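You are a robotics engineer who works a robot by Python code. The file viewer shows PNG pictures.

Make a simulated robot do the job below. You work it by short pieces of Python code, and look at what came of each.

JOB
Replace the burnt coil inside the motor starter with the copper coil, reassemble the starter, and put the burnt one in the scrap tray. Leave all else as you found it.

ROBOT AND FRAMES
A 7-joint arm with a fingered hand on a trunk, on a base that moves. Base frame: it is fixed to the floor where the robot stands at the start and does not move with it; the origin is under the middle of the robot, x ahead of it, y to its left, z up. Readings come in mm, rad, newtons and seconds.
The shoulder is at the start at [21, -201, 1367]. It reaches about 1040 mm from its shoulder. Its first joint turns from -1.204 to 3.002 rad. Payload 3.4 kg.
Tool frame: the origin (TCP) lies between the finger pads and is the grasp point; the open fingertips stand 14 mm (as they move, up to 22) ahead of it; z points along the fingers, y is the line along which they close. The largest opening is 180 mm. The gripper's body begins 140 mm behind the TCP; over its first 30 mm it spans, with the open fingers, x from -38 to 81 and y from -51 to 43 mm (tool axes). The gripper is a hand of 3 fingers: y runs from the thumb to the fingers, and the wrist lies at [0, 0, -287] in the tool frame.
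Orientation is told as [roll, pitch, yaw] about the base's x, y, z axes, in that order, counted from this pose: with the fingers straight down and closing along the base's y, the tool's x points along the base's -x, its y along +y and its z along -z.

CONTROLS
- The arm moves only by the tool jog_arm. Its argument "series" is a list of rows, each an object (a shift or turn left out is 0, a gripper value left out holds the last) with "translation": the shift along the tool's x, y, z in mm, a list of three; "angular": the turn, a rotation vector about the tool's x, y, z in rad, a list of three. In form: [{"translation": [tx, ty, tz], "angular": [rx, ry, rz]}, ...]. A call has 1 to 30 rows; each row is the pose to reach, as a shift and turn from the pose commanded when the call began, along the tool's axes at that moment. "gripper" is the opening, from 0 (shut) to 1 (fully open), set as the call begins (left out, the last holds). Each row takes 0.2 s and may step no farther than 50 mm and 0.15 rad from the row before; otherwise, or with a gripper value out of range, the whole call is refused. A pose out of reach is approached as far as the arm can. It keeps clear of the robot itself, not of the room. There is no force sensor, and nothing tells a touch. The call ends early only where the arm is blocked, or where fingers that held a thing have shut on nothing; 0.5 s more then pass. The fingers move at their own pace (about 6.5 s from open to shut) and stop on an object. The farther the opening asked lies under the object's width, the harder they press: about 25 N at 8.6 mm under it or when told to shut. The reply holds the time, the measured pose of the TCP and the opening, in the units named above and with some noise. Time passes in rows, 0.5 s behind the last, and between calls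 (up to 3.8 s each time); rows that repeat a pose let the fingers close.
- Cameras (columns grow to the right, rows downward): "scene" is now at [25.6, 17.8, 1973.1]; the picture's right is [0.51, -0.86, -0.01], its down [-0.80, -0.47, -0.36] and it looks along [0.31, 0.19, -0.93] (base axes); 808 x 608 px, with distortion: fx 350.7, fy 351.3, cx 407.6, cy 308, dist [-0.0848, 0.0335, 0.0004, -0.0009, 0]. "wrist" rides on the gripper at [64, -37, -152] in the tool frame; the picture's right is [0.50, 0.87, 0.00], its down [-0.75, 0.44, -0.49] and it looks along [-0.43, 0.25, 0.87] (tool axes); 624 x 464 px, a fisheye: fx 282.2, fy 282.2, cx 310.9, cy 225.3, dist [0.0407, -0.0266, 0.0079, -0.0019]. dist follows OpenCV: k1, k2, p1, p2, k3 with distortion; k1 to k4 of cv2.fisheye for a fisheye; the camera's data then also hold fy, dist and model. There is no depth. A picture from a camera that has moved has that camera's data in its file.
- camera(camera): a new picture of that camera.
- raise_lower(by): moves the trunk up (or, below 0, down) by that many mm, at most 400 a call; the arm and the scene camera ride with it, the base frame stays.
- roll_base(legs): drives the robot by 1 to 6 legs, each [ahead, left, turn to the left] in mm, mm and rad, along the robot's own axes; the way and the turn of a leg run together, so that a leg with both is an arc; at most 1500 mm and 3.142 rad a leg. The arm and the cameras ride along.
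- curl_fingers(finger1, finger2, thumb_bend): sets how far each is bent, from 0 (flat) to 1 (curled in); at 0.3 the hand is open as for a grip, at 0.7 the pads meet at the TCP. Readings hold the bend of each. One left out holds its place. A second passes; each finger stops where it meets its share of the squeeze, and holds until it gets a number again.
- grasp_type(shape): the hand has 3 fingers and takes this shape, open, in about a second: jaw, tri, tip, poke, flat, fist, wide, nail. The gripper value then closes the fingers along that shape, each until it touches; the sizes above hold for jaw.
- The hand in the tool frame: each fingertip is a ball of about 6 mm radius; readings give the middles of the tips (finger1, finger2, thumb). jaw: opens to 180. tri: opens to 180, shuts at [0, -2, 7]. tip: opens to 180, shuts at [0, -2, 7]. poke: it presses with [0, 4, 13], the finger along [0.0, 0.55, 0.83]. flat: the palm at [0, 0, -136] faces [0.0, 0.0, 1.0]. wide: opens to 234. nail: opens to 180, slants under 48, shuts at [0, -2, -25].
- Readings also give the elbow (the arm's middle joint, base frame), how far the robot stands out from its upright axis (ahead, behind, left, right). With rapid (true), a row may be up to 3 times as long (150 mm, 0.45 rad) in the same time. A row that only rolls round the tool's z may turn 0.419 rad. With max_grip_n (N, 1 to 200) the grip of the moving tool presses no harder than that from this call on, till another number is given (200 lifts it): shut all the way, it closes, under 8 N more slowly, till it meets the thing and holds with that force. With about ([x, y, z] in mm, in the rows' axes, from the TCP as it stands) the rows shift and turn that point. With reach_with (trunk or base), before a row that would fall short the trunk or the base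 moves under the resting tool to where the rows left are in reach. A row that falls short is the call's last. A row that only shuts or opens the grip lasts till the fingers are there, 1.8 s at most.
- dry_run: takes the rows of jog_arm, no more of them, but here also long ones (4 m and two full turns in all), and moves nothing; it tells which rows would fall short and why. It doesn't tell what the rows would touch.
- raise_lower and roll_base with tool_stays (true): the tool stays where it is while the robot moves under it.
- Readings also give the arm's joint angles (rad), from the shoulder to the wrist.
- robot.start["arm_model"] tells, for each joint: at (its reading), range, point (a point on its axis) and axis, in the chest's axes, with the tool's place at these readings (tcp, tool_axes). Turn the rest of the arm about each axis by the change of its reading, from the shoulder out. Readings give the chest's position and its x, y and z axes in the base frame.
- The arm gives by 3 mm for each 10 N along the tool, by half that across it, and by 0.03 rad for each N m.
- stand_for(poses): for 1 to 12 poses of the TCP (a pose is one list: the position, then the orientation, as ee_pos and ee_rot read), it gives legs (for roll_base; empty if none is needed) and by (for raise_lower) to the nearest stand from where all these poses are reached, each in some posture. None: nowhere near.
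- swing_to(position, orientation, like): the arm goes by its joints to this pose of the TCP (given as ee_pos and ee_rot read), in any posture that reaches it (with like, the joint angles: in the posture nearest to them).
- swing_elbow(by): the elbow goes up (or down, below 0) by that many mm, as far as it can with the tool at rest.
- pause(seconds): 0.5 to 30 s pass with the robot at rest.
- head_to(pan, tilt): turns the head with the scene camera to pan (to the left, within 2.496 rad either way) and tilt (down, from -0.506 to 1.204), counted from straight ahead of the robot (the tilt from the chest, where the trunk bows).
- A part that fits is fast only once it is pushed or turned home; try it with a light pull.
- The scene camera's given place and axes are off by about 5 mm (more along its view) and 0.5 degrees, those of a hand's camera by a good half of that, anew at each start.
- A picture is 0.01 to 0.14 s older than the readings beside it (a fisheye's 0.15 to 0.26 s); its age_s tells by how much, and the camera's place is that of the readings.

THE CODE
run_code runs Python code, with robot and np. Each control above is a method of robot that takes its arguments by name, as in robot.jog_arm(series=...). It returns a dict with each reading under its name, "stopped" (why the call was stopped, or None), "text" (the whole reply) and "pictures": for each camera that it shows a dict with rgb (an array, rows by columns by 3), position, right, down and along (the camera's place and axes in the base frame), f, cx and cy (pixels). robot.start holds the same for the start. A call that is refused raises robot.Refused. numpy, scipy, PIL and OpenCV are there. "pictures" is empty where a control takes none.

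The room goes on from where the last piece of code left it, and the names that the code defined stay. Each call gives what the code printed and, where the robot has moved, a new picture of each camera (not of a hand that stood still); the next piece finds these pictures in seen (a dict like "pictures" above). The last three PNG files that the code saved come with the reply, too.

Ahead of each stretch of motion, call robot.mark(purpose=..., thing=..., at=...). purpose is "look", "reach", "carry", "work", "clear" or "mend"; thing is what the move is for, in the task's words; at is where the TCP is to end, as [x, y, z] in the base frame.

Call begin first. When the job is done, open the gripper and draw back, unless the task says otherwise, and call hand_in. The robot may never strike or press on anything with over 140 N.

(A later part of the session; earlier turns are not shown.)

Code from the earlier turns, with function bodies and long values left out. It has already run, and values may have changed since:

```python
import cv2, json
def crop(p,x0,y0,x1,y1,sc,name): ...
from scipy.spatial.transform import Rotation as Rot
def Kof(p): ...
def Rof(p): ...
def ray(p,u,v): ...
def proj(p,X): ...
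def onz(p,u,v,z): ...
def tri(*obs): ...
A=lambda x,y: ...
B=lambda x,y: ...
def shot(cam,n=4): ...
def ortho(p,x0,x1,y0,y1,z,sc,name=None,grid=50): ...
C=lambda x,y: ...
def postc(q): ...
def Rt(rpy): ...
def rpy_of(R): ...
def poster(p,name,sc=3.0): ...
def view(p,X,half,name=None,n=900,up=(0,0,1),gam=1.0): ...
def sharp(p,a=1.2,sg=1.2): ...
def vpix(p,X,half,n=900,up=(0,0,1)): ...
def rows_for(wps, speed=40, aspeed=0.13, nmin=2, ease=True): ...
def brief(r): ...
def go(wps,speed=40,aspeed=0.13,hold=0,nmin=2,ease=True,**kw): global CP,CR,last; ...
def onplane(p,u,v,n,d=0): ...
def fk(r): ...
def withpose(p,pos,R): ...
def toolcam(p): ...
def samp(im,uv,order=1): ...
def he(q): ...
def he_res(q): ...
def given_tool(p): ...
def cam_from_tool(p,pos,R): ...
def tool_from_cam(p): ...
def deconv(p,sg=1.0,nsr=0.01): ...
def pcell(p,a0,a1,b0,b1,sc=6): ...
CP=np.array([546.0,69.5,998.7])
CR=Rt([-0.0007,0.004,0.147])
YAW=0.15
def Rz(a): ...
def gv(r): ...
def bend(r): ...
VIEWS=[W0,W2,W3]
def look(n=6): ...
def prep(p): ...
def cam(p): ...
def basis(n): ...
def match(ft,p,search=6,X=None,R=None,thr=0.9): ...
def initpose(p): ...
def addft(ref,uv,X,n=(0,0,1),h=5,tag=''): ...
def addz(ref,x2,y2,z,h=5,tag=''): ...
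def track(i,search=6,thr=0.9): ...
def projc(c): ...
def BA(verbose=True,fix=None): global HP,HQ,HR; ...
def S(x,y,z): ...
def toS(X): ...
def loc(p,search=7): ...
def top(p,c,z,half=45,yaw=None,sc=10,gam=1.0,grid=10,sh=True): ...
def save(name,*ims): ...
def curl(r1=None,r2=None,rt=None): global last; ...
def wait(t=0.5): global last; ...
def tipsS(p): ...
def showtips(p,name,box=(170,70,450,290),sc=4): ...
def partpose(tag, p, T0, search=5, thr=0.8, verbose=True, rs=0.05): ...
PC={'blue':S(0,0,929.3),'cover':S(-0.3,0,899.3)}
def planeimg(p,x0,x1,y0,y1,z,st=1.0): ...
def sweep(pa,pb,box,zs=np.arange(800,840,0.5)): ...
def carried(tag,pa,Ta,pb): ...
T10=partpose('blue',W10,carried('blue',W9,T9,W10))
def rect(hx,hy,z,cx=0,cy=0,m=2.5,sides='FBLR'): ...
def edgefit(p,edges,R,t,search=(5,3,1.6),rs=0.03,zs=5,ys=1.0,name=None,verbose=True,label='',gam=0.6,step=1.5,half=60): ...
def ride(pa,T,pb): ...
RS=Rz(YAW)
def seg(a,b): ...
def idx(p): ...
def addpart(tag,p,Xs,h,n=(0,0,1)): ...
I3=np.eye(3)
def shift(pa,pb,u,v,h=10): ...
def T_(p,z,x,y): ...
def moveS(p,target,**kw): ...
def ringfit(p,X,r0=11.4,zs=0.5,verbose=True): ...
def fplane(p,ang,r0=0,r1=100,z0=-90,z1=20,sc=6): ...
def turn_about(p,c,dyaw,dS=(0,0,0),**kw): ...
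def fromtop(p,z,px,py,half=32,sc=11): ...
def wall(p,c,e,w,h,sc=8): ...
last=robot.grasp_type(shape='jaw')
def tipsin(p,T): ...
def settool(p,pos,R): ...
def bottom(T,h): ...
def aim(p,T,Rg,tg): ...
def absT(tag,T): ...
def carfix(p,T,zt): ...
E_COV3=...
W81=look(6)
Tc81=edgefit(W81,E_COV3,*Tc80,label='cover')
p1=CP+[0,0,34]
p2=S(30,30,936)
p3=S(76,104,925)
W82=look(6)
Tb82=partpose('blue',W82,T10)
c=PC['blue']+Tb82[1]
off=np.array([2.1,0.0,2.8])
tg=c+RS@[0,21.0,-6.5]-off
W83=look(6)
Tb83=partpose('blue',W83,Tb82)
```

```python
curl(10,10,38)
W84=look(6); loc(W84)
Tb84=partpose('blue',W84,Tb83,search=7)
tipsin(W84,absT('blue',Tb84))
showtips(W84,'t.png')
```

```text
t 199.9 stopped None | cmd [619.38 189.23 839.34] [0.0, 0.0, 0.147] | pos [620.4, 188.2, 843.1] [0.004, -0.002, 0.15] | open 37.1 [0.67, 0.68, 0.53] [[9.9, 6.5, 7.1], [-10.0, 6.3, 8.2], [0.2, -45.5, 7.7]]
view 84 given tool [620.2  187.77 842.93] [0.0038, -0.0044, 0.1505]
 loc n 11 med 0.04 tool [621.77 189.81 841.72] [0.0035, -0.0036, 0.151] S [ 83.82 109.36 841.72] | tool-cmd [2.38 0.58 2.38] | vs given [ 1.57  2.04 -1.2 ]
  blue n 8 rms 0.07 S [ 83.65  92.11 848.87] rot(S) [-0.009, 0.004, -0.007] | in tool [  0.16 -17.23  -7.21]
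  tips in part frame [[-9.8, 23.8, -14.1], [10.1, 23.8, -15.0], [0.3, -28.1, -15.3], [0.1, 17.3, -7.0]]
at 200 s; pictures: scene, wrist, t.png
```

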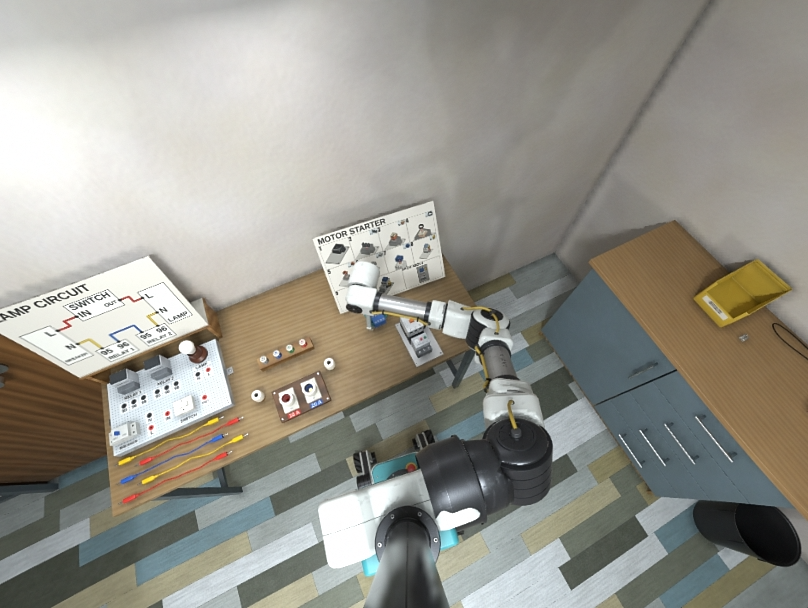

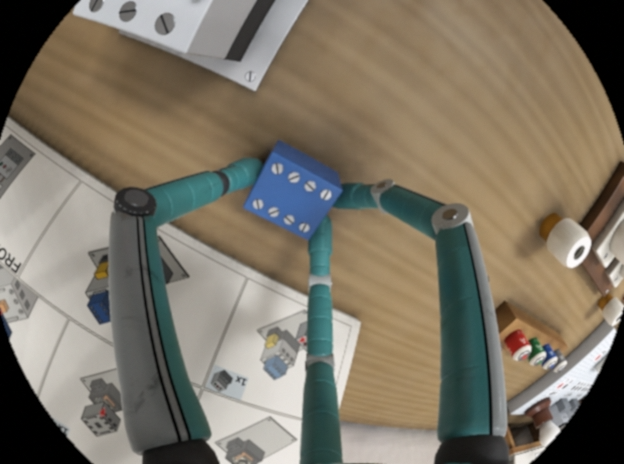

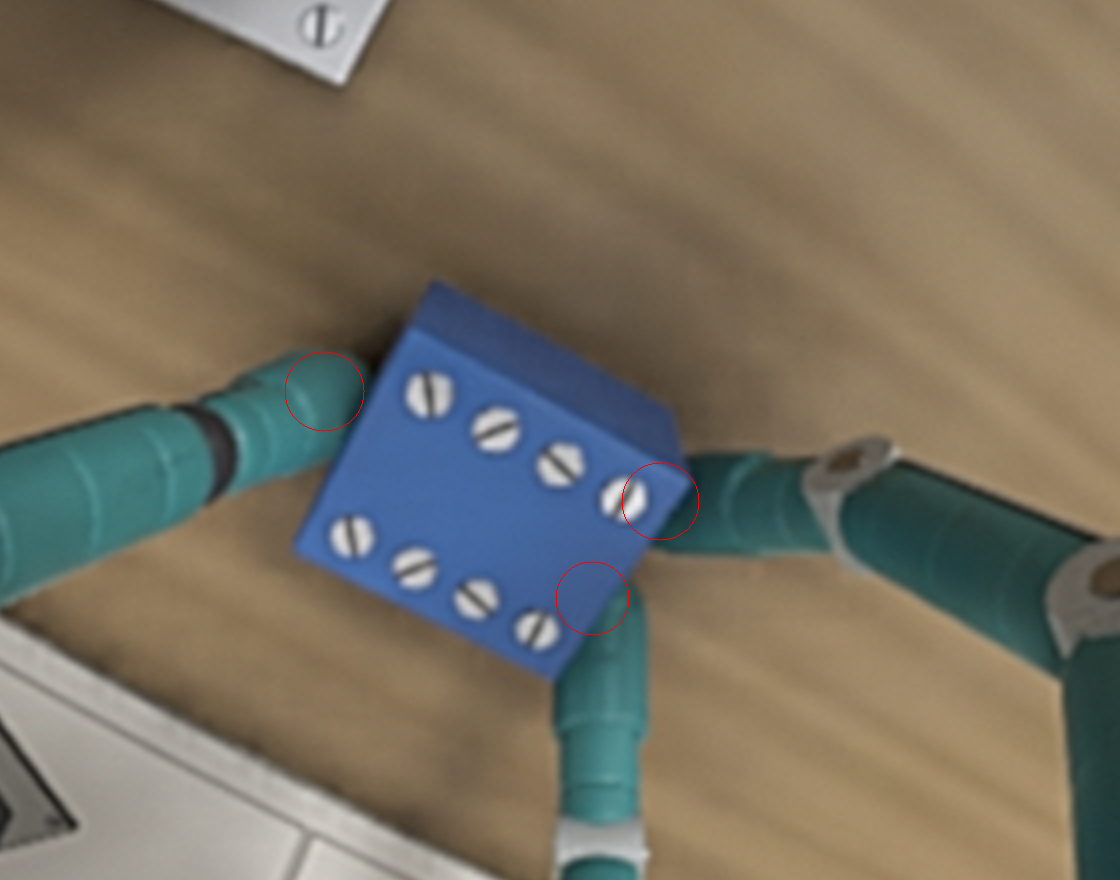

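```python
Rb,tb=absT('blue',Tb84)
goal=PC['blue']+[0,0,11.0]
pg,Rg=aim(W84,(Rb,tb),RS,goal)
Rg=Rt([0.004,0.0,0.152])
pg=pg+np.array([0.0,1.1,0])   # arm offset differs at the starter
robot.mark(purpose='carry',thing='blue contact block',at=(pg-[0,0,11]).tolist())
d=pg-goal
go([(S(81,89,895)+d,CR),(S(58,64,946)+d,Rg),(S(12,13,953)+d,Rg),(pg,Rg)],speed=26,hold=3)
W85=look(6); loc(W85)
Tb85=partpose('blue',W85,carried('blue',W84,Tb84,W85),search=6)
tipsin(W85,absT('blue',Tb85)); bottom(absT('blue',Tb85),30)
Tc85=edgefit(W85,E_COV3,*Tc81,label='cover',search=(2,1.2),zs=1,name='e.png')
```

```text
t 202.3 stopped None | cmd [550.33  86.8  931.89] [0.004, 0.0, 0.152] | pos [550.2, 83.7, 935.1] [0.005, -0.002, 0.15] | open 37.1 [0.68, 0.68, 0.53] [[9.9, 6.5, 7.1], [-10.0, 6.3, 8.2], [0.2, -45.5, 7.7]]
   ! joints allow a turn about the tool's z of: [3.84, -2.443]
view 85 given tool [551.07  85.24 933.53] [0.003, -0.0034, 0.1525]
 loc n 48 med 0.03 tool [551.13  86.03 934.48] [0.0044, -0.006, 0.152] S [ -1.53  17.31 934.48] | tool-cmd [ 0.8  -0.76  2.59] | vs given [0.06 0.8  0.95]
  blue n 8 rms 0.05 S [ -1.38  -2.05 941.49] rot(S) [0.01, 0.03, 0.006] | in tool [ -0.15 -19.33  -7.1 ]
  tips in part frame [[-9.4, 25.8, -14.7], [10.5, 25.5, -15.1], [0.1, -26.2, -14.7], [0.2, 19.3, -7.2]]
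    bottom centre S [ -2.28  -1.77 911.51]
  cover n 106 / 213 mad 0.13 S [ -0.69  -0.23 900.03] rot(S) [0.017, -0.003, 0.011] | in tool [ -0.6  -17.69  34.38]
at 202 s; pictures: scene, wrist, e.png
```

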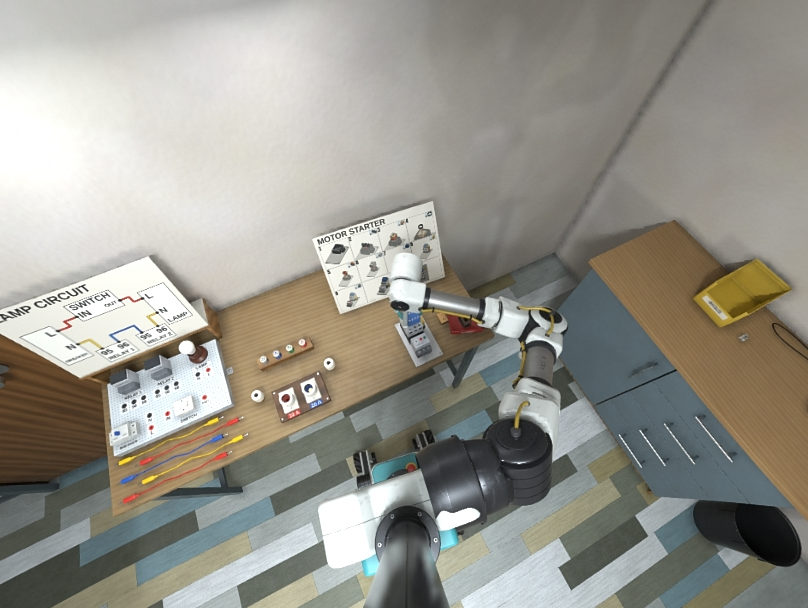

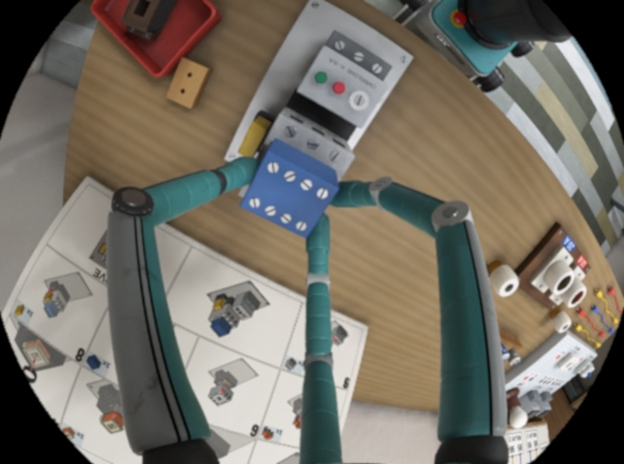

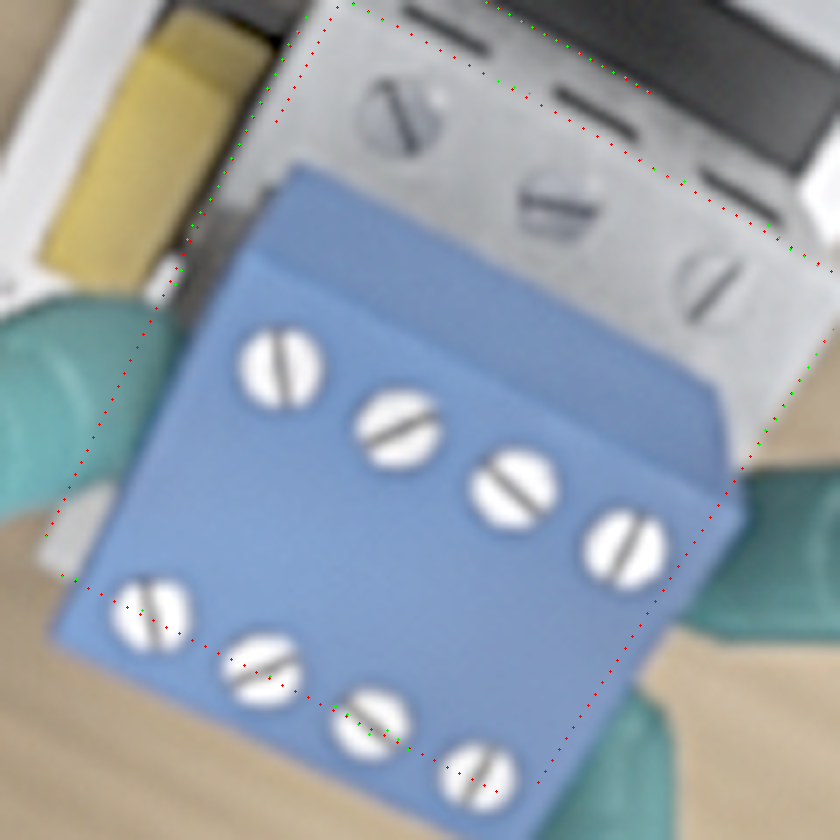

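```python
def EB(H=30.5,a=18.5,b=22,z0=-0.8):
    A=np.array
    return [(A([-a,-b+2,z0]),A([-a,b-2,z0])),(A([a,-b+2,z0]),A([a,b-2,z0])),(A([-a+2,-b,z0]),A([a-2,-b,z0])),(A([-a+2,b,z0]),A([a-2,b,z0])),
            (A([-a,-b+2,-H]),A([-a,b-2,-H])),(A([-a,b,-4.]),A([-a,b,-H+3])),(A([-a,-b,-4.]),A([-a,-b,-H+3]))]
E_BL=EB()
for i in (2,3,4):
    T=edgefit(VIEWS[i],E_BL,RS,PC['blue'],search=(2,1.3),label='blue v%d'%i,name='e%d.png'%i if i==4 else None); bottom(T,30.5)
for p,T in ((W82,Tb82),(W83,Tb83),(W84,Tb84),(W85,Tb85)):
    T=edgefit(p,E_BL,*absT('blue',T),search=(2,1.3),label='blue',name='e.png' if p is W85 else None); bottom(T,30.5)
```

```text
  blue v2 n 148 / 152 mad 0.16 S [ -0.62   0.06 931.72] rot(S) [-0.063, 0.003, -0.012] | in tool [-7.95 -1.13 66.75]
    bottom centre S [ -0.73  -1.86 901.28]
  blue v3 n 152 / 152 mad 0.35 S [ -0.14   0.02 930.35] rot(S) [-0.025, 0.007, -0.01] | in tool [ -0.29 -21.75  24.98]
    bottom centre S [ -0.35  -0.73 899.86]
  blue v4 n 152 / 152 mad 0.3 S [ -0.34   0.03 930.71] rot(S) [-0.033, 0.002, -0.01] | in tool [  1.04 -21.14  -4.62]
    bottom centre S [ -0.4   -0.97 900.23]
  blue n 152 / 152 mad 0.33 S [ 82.91  87.87 849.43] rot(S) [-0.027, -0.004, -0.008] | in tool [  0.76 -24.7   31.64]
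    bottom centre S [ 83.03  87.05 818.94]
  blue n 128 / 152 mad 0.18 S [ 82.29  87.98 851.26] rot(S) [-0.017, -0.009, -0.006] | in tool [  1.62 -21.35  -9.16]
    bottom centre S [ 82.56  87.45 820.76]
  blue n 110 / 152 mad 0.13 S [ 82.36  92.2  851.46] rot(S) [-0.013, -0.007, -0.009] | in tool [  1.45 -17.12  -9.81]
    bottom centre S [ 82.56  91.81 820.96]
  blue n 114 / 152 mad 0.11 S [ -2.27  -2.09 943.03] rot(S) [-0.027, 0.019, 0.001] | in tool [  0.73 -19.36  -8.64]
    bottom centre S [ -2.86  -2.91 912.55]
at 202 s; pictures: e4.png, e.png
```

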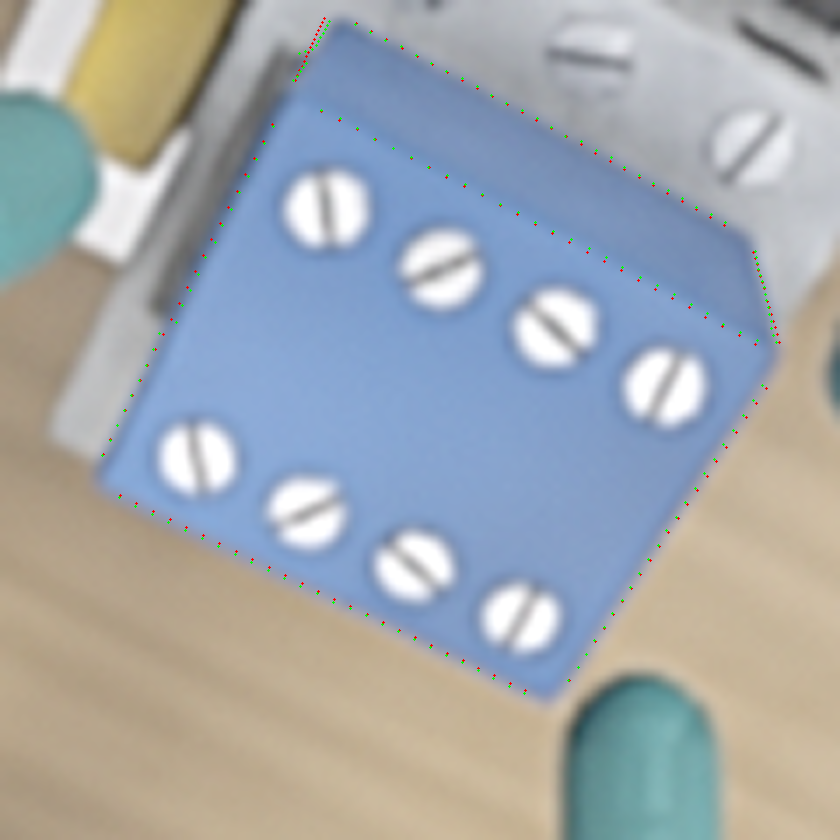

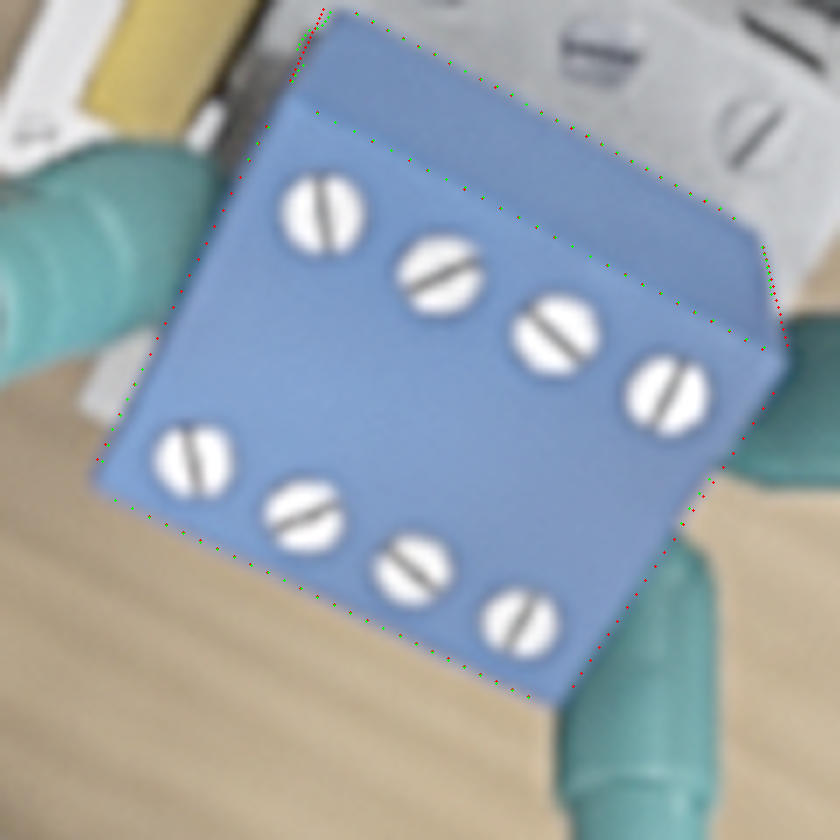

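```python
Rb=RS@Rot.from_rotvec([0.005,0.024,0.007]).as_matrix(); tb=PC['blue']+Tb85[1]+RS@[-0.1,0,0]
pg,Rg=aim(W85,(Rb,tb),RS,PC['blue']+RS@[-0.35,-0.3,8.5])
go([(pg,Rg)],speed=2.0,hold=3)
W86=look(6); loc(W86)
Tb86=partpose('blue',W86,carried('blue',W85,Tb85,W86)); bottom(absT('blue',Tb86),30.5)
T=edgefit(W86,E_BL,*absT('blue',Tb86),search=(2,1.3),label='blue edges',name='e.png'); bottom(T,30.5)
```

```text
t 203.6 stopped None | cmd [551.49  88.71 929.06] [-0.001, -0.024, 0.145] | pos [552.2, 87.5, 931.4] [0.003, -0.03, 0.15] | open 37.1 [0.68, 0.68, 0.53] [[9.9, 6.5, 7.1], [-10.0, 6.3, 8.2], [0.2, -45.5, 7.7]]
   ! joints allow a turn about the tool's z of: [3.84, -2.443]
view 86 given tool [552.57  87.73 932.27] [0.0022, -0.0313, 0.1504]
 loc n 49 med 0.04 tool [553.37  88.23 931.7 ] [0.0017, -0.0307, 0.1508] S [  1.02  19.15 931.7 ] | tool-cmd [ 1.88 -0.47  2.63] | vs given [ 0.8   0.51 -0.57]
  blue n 8 rms 0.06 S [  1.02  -0.2  938.72] rot(S) [0.006, 0.008, 0.006] | in tool [ -0.21 -19.33  -7.05]
    bottom centre S [  0.77  -0.   908.22]
  blue edges n 113 / 152 mad 0.18 S [  0.12  -0.3  940.11] rot(S) [-0.009, -0.005, 0.004] | in tool [  0.65 -19.43  -8.48]
    bottom centre S [  0.27  -0.59 909.62]
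at 204 s; pictures: scene, wrist, e.png
```

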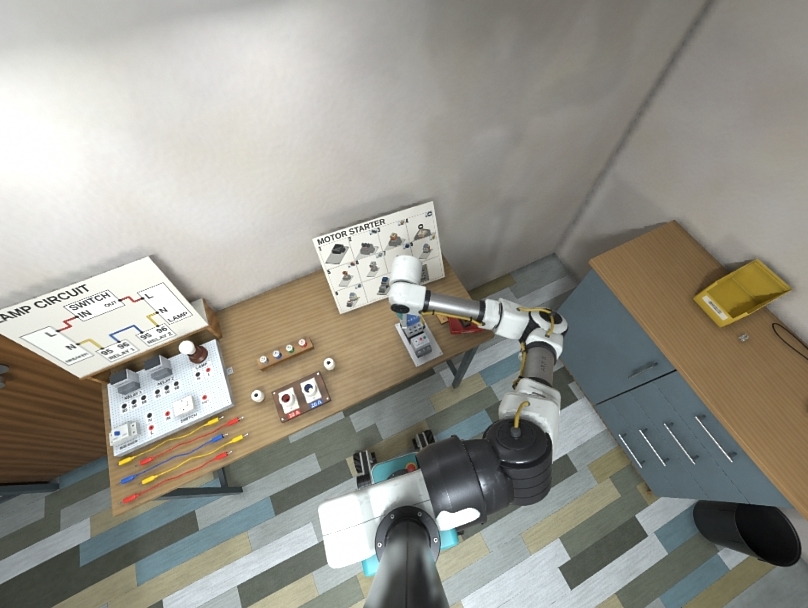

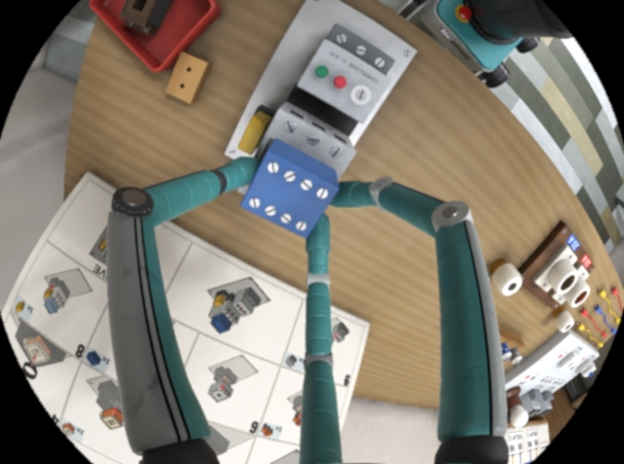

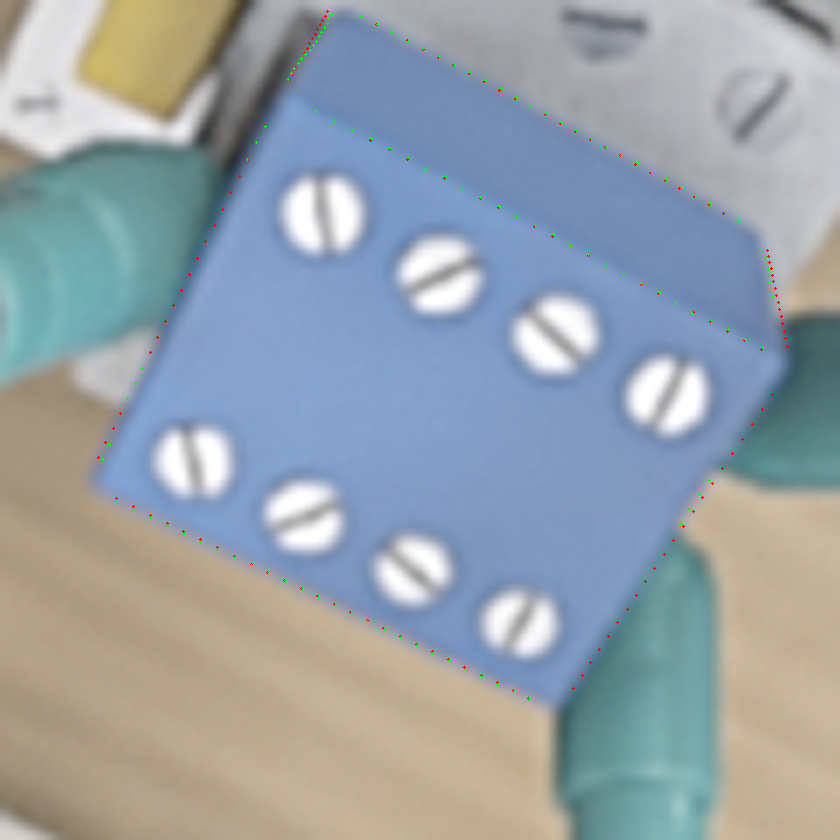

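```python
Rg=Rz(-0.004)@CR
p0=CP+RS@[-0.55,0.05,-0.8]; pg=CP+RS@[-0.6,0.05,-8.2]
go([(p0,Rg),(pg,Rg)],speed=2.0,hold=2)
W87=look(6); loc(W87)
Tb87=partpose('blue',W87,carried('blue',W86,Tb86,W87)); bottom(absT('blue',Tb87),30.5)
T=edgefit(W87,E_BL,*absT('blue',Tb87),search=(2,1.3),label='blue edges',name='e.png'); bottom(T,30.5)
```

```text
t 205.3 stopped None | cmd [550.89  88.67 920.86] [-0.001, -0.024, 0.141] | pos [551.7, 85.8, 923.7] [0.005, -0.028, 0.142] | open 37.1 [0.68, 0.68, 0.53] [[9.9, 6.5, 7.1], [-10.0, 6.3, 8.2], [0.2, -45.5, 7.7]]
   ! joints allow a turn about the tool's z of: [3.84, -2.443]
view 87 given tool [552.06  87.05 924.48] [0.0025, -0.03, 0.144]
 loc n 47 med 0.03 tool [552.8   88.24 924.1 ] [0.0035, -0.0295, 0.1425] S [  0.45  19.24 924.1 ] | tool-cmd [ 1.91 -0.42  3.23] | vs given [ 0.74  1.19 -0.39]
  blue n 8 rms 0.06 S [  0.27  -0.08 931.18] rot(S) [0.007, 0.004, -0.003] | in tool [ -0.17 -19.3   -7.15]
    bottom centre S [  0.14   0.13 900.68]
  blue edges n 114 / 152 mad 0.14 S [ -0.68  -0.22 932.71] rot(S) [-0.01, -0.006, -0.005] | in tool [  0.73 -19.43  -8.71]
    bottom centre S [ -0.51  -0.52 902.21]
at 205 s; pictures: scene, wrist, e.png
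```

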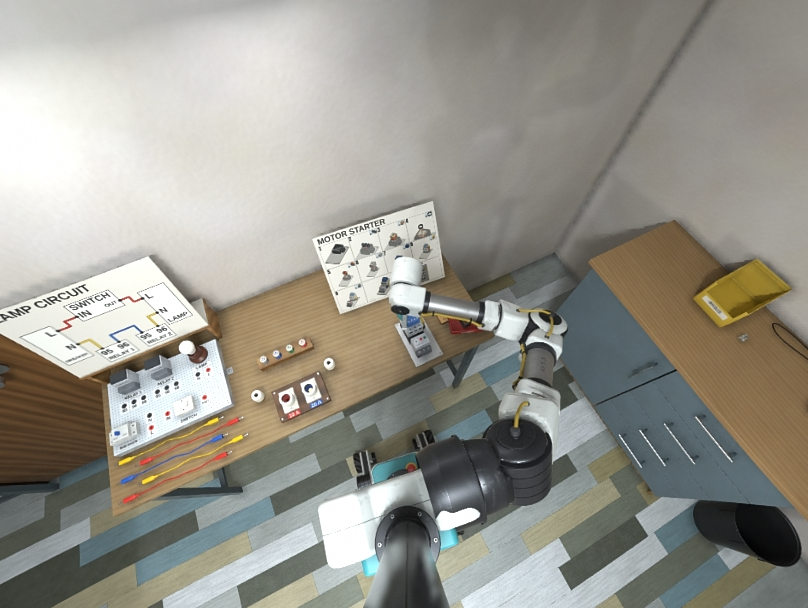

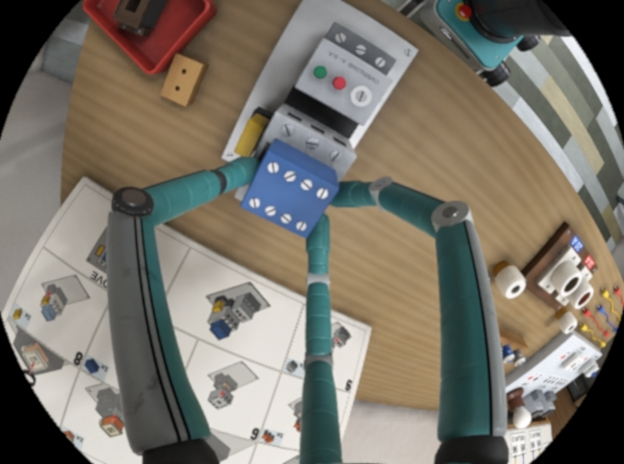

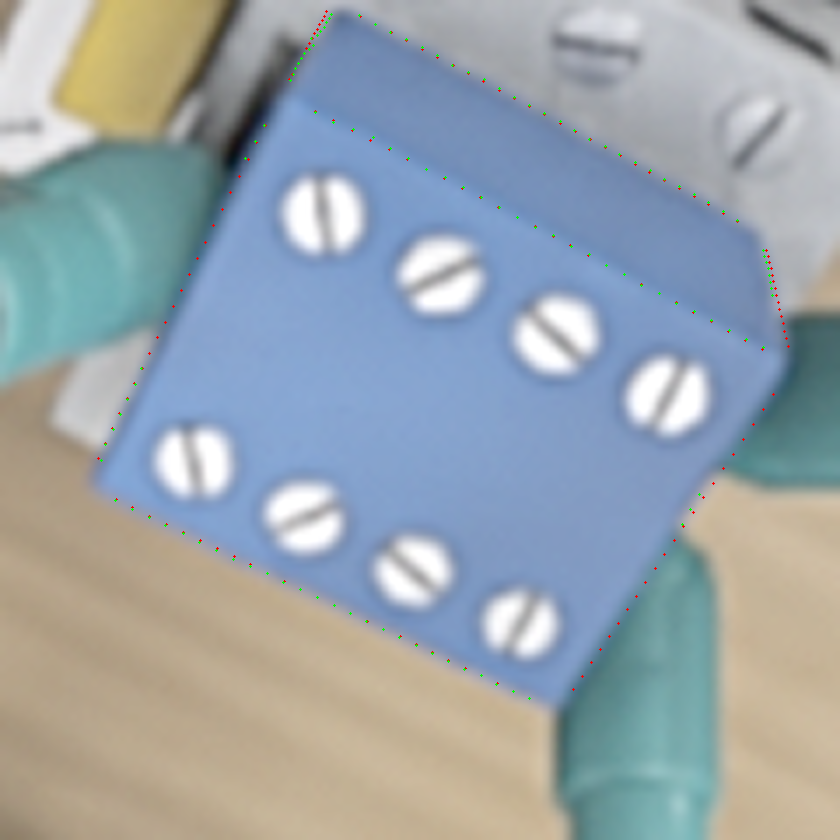

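```python
tg=CP+RS@[-0.1,0,-4.6]
robot.mark(purpose='work',thing='blue contact block (press home)',at=tg.tolist())
go([(tg,CR)],speed=2.0,hold=2)
W88=look(6); loc(W88)
Tb88=partpose('blue',W88,(Tb87[0],Tb87[1]-[0,0,0.9])); bottom(absT('blue',Tb88),30.5)
T=edgefit(W88,E_BL,*absT('blue',Tb88),search=(2,1.3),label='blue edges',name='e.png'); bottom(T,30.5)
```

```text
t 206.6 stopped None | cmd [550.79  88.65 916.26] [-0.001, -0.024, 0.141] | pos [551.2, 86.3, 922.9] [0.0, -0.03, 0.143] | open 37.2 [0.68, 0.68, 0.53] [[9.9, 6.5, 7.1], [-9.3, 6.1, 8.0], [0.2, -45.5, 7.7]]
   ! joints allow a turn about the tool's z of: [3.84, -2.443]
view 88 given tool [551.35  87.56 922.49] [-0.0009, -0.0304, 0.141]
 loc n 47 med 0.03 tool [552.85  88.55 922.29] [-0.0008, -0.031, 0.1417] S [  0.54  19.54 922.29] | tool-cmd [ 2.06 -0.1   6.02] | vs given [ 1.5   0.99 -0.2 ]
  blue n 8 rms 0.07 S [  0.13  -0.02 930.09] rot(S) [0.001, 0.002, -0.002] | in tool [  0.01 -19.56  -7.79]
    bottom centre S [  0.08   0.02 899.59]
  blue edges n 110 / 152 mad 0.14 S [ -0.83  -0.03 931.69] rot(S) [-0.02, -0.008, -0.008] | in tool [  0.91 -19.59  -9.42]
    bottom centre S [ -0.6   -0.65 901.2 ]
at 207 s; pictures: scene, wrist, e.png
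```

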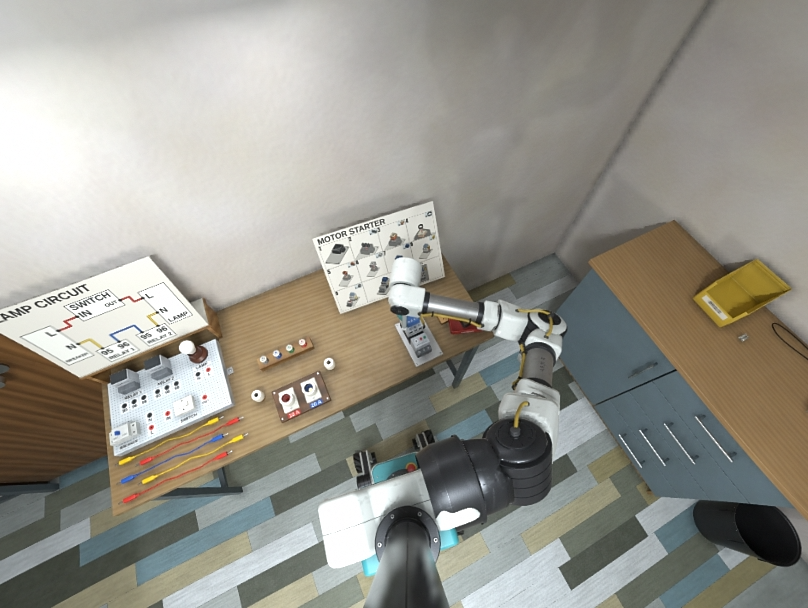

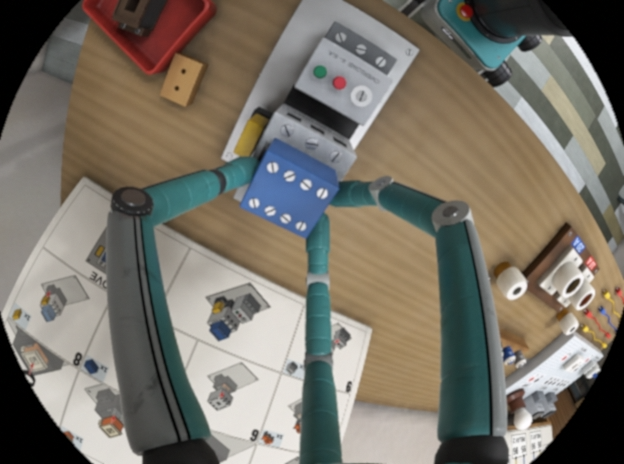

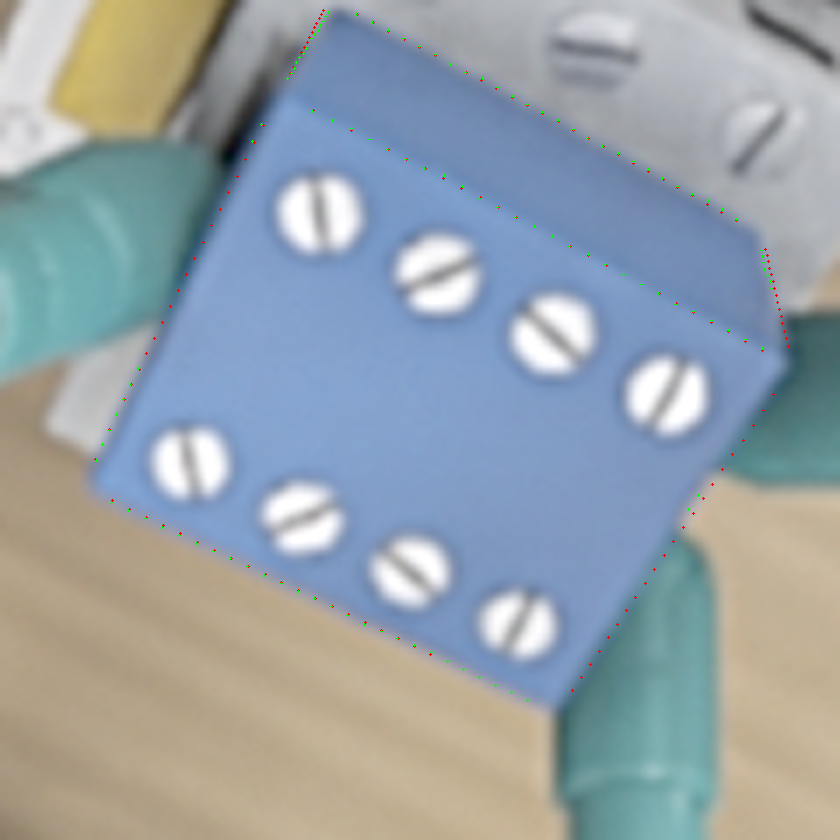

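```python
tg=CP.copy(); tg[2]=921.6
robot.mark(purpose='work',thing='blue contact block (light pull check)',at=tg.tolist())
go([(tg,CR)],speed=2.0,hold=2)
W89=look(6); loc(W89)
Tb89=partpose('blue',W89,Tb88); bottom(absT('blue',Tb89),30.5)
```

```text
t 207.9 stopped None | cmd [550.79  88.65 921.6 ] [-0.001, -0.024, 0.141] | pos [551.2, 86.9, 925.4] [0.005, -0.028, 0.14] | open 37.4 [0.68, 0.68, 0.53] [[9.9, 6.5, 7.1], [-9.3, 6.1, 8.0], [0.2, -45.5, 7.7]]
   ! joints allow a turn about the tool's z of: [3.84, -2.443]
view 89 given tool [552.02  87.24 922.38] [0.0023, -0.0271, 0.1421]
 loc n 47 med 0.03 tool [552.75  88.39 923.18] [0.0025, -0.0284, 0.1421] S [  0.42  19.39 923.18] | tool-cmd [ 1.96 -0.26  1.58] | vs given [0.73 1.15 0.8 ]
  blue n 8 rms 0.06 S [  0.16  -0.01 929.93] rot(S) [-0.002, 0.001, -0.003] | in tool [ -0.08 -19.39  -6.8 ]
    bottom centre S [  0.14  -0.07 899.43]
at 208 s; pictures: scene, wrist
```

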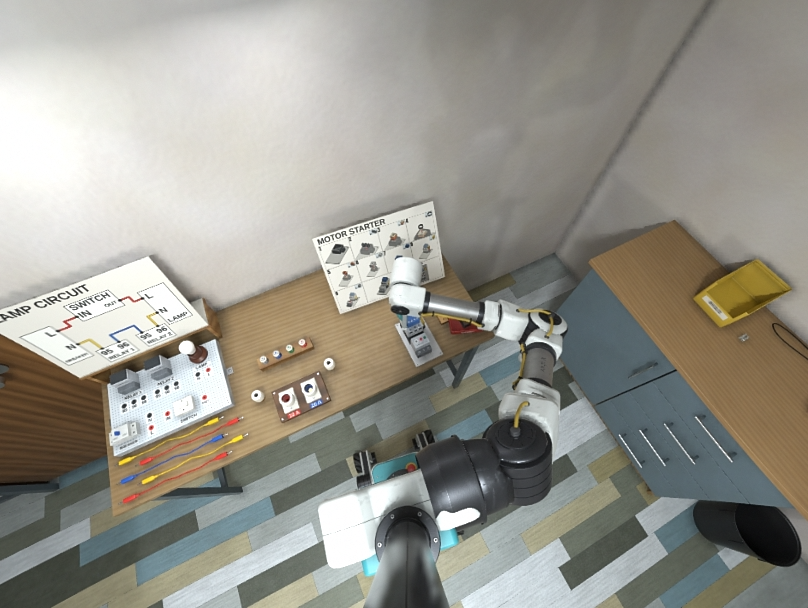

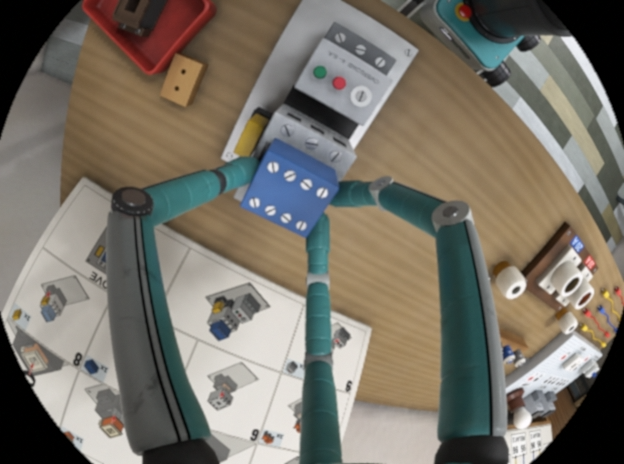

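```python
print(robot.start['ee_pos'],robot.start['ee_rot'],last['stands out'],last['robot x, y, heading'],last['chest position'],last['head pan, tilt'])
Sx=shot('scene',10)
im=sharp(Sx)['rgb']
a=cv2.resize(im[255:335,690:795],None,fx=8,fy=8,interpolation=cv2.INTER_CUBIC)
save('a.png',a)
s0=robot.start['pictures']
save('b.png',cv2.resize(s0['wrist']['rgb'],None,fx=2,fy=2,interpolation=cv2.INTER_CUBIC))
save('c.png',cv2.resize(s0['scene']['rgb'],None,fx=1.6,fy=1.6,interpolation=cv2.INTER_CUBIC))
```

```text
[473.6, -408.9, 1028.1] [-0.003, 0.001, 0.001] [565.0, 272.0, 261.0, 521.0] [39.5, 244.5, -0.001] [45.1, 243.6, 1366.7] [-0.3, 1.101]
at 208 s; pictures: a.png, b.png, c.png
```

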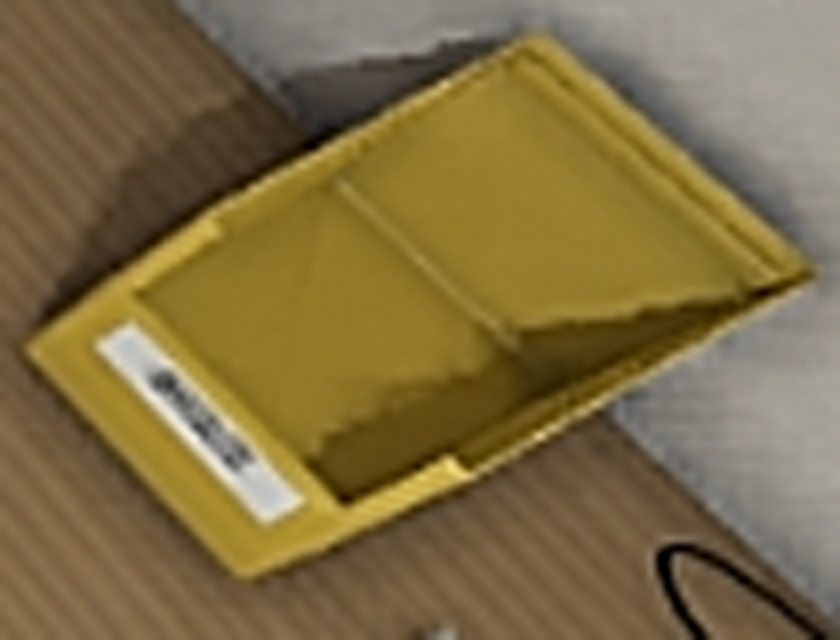

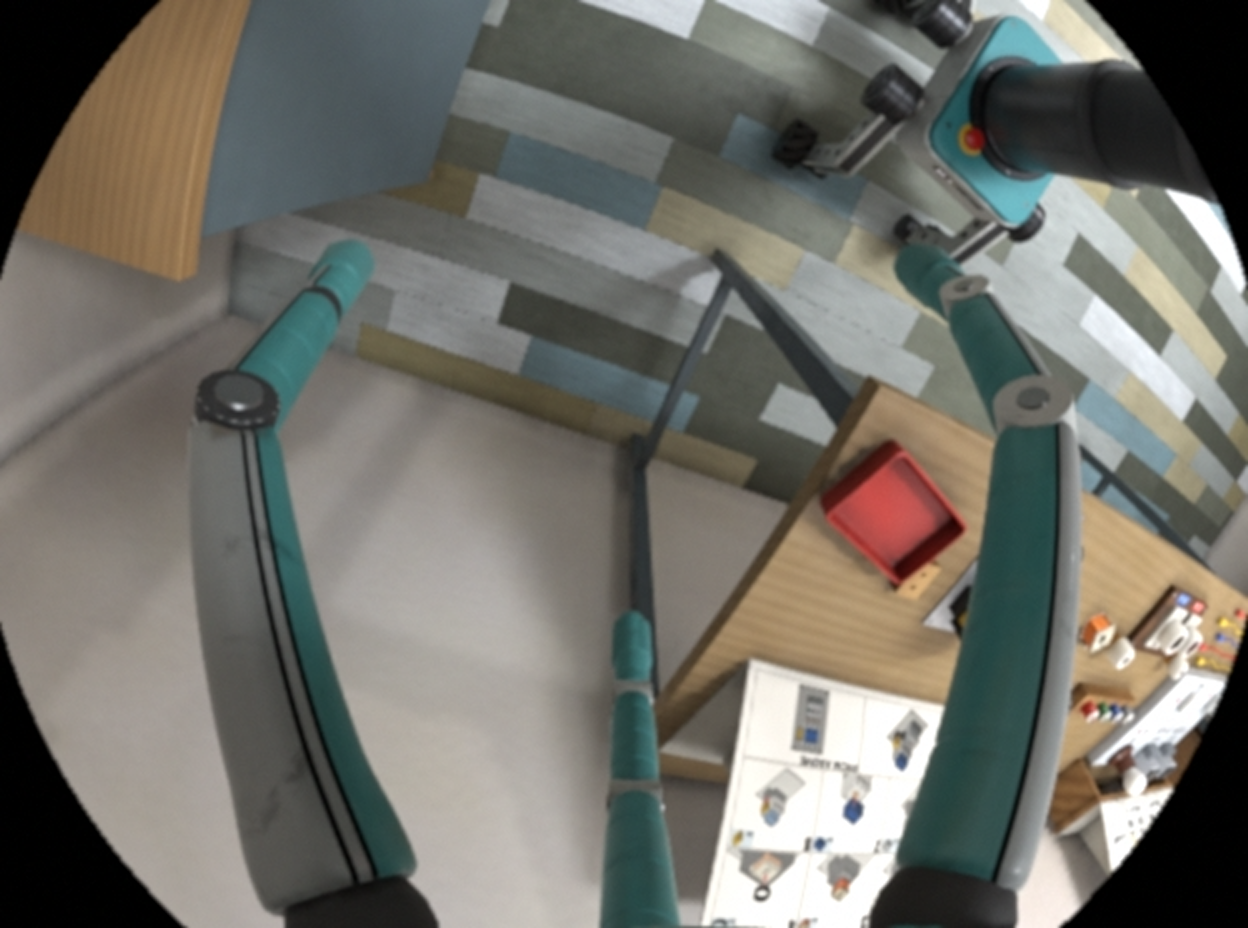

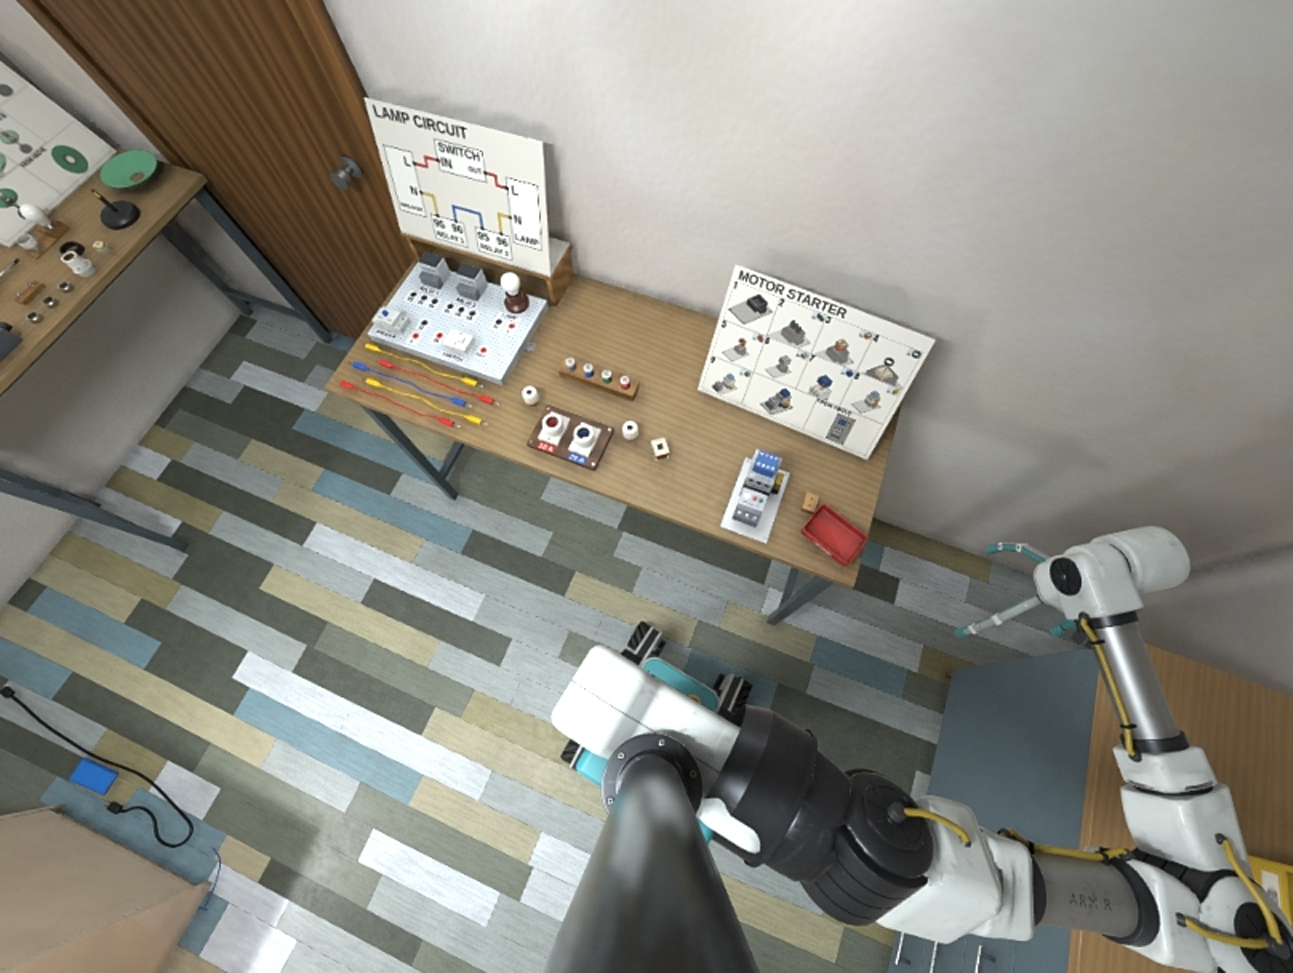

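```python
end=np.array([385,-90,1020.])
wps=[(CP+[0,0,45],Rt([0,-0.01,0.14])),(np.array([510,45,1010.]),Rt([0,0,0.1])),(end,Rt([0,0,0]))]
print(robot.dry_run(series=rows_for(wps,40,0.13,2,True))['text'][:400])
robot.mark(purpose='clear',thing='motor starter',at=end.tolist())
last=robot.curl_fingers(finger1=0.3,finger2=0.3,thumb_bend=0.3); brief(last)
ft=np.array(last['fingertips'])
if ft[2,1]<-54 and min(ft[0,1],ft[1,1])>11:
    go(wps,speed=40)
```

```text
every row is in reach
fingertips at the last pose, as now bent (base frame): [[376.0, -86.0, 1015.0], [395.0, -86.0, 1015.0], [386.0, -137.0, 1014.0]]
t 209.3 stopped None | cmd [550.79  88.65 921.6 ] [-0.001, -0.024, 0.141] | pos [551.8, 87.1, 925.3] [0.005, -0.028, 0.14] | open 124.1 [0.39, 0.39, 0.34] [[66.1, 39.3, 10.1], [-65.2, 38.2, 10.2], [0.6, -83.3, 8.3]]
t 211.6 stopped None | cmd [ 385.  -90. 1020.] [0.0, 0.0, 0.0] | pos [385.8, -95.3, 1022.7] [0.0, -0.007, 0.007] | open 151.9 [0.3, 0.3, 0.3] [[83.4, 47.0, 8.1], [-82.9, 48.2, 7.5], [1.2, -97.0, 7.0]]
   ! joints allow a turn about the tool's z of: [3.491, -2.269]
at 212 s; pictures: scene, wrist
```

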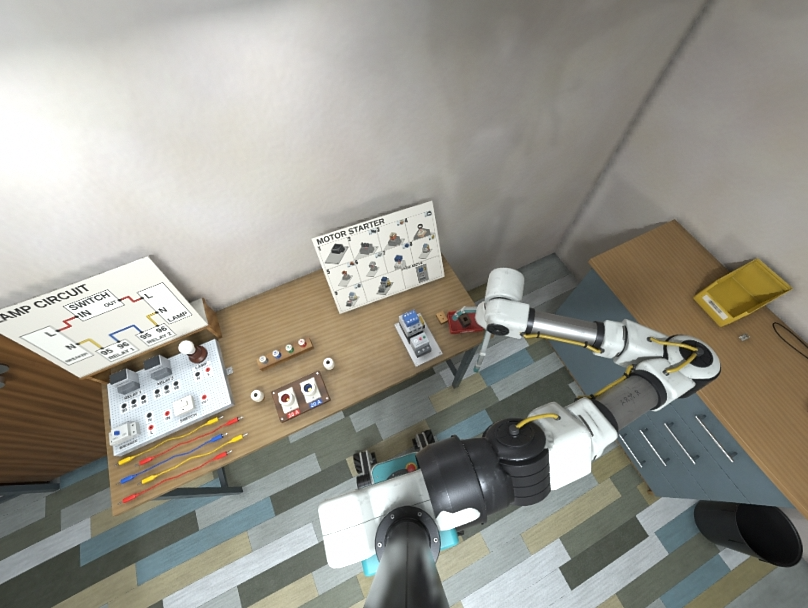

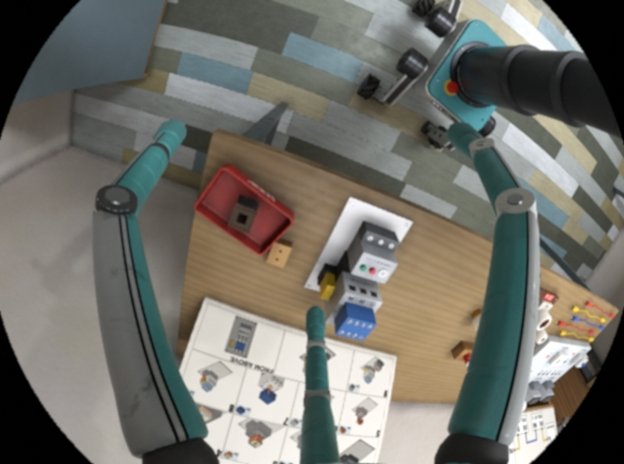

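```python
W90=look(12)
try:
    loc(W90); partpose('blue',W90,(I3,np.zeros(3)),thr=0.6)
except Exception as e: print('loc',e)
q=deconv(W90,0.9,0.02)
a=view(q,S(-30,0,870),110,n=700); b=view(q,[510,-126,835],100,n=700)
save('a.png',a,b)
# tray label, stretched
c=view(q,[472,-118,832],45,n=900)
save('b.png',cv2.resize(c[330:570],None,fx=1,fy=3,interpolation=cv2.INTER_CUBIC))
Sx=shot('scene',8)
save('c.png',view(sharp(Sx),[560,120,830],330,n=700),view(robot.start['pictures']['scene'],[560,120,830],330,n=700))
```

```text
view 90 given tool [ 386.97  -94.37 1022.04] [-0.0005, -0.0056, 0.0079]
 loc n 31 med 0.08 tool [ 389.24  -91.29 1022.56] [-0.0019, -0.0077, 0.0065] S [-188.1  -133.84 1022.56] | tool-cmd [ 4.24 -1.29  2.56] | vs given [2.27 3.08 0.51]
  blue n 8 rms 0.19 S [  1.11   1.21 928.25] rot(S) [0.012, 0.011, -0.006] | in tool [-167.22  160.9    95.3 ]
at 212 s; pictures: a.png, b.png, c.png
```

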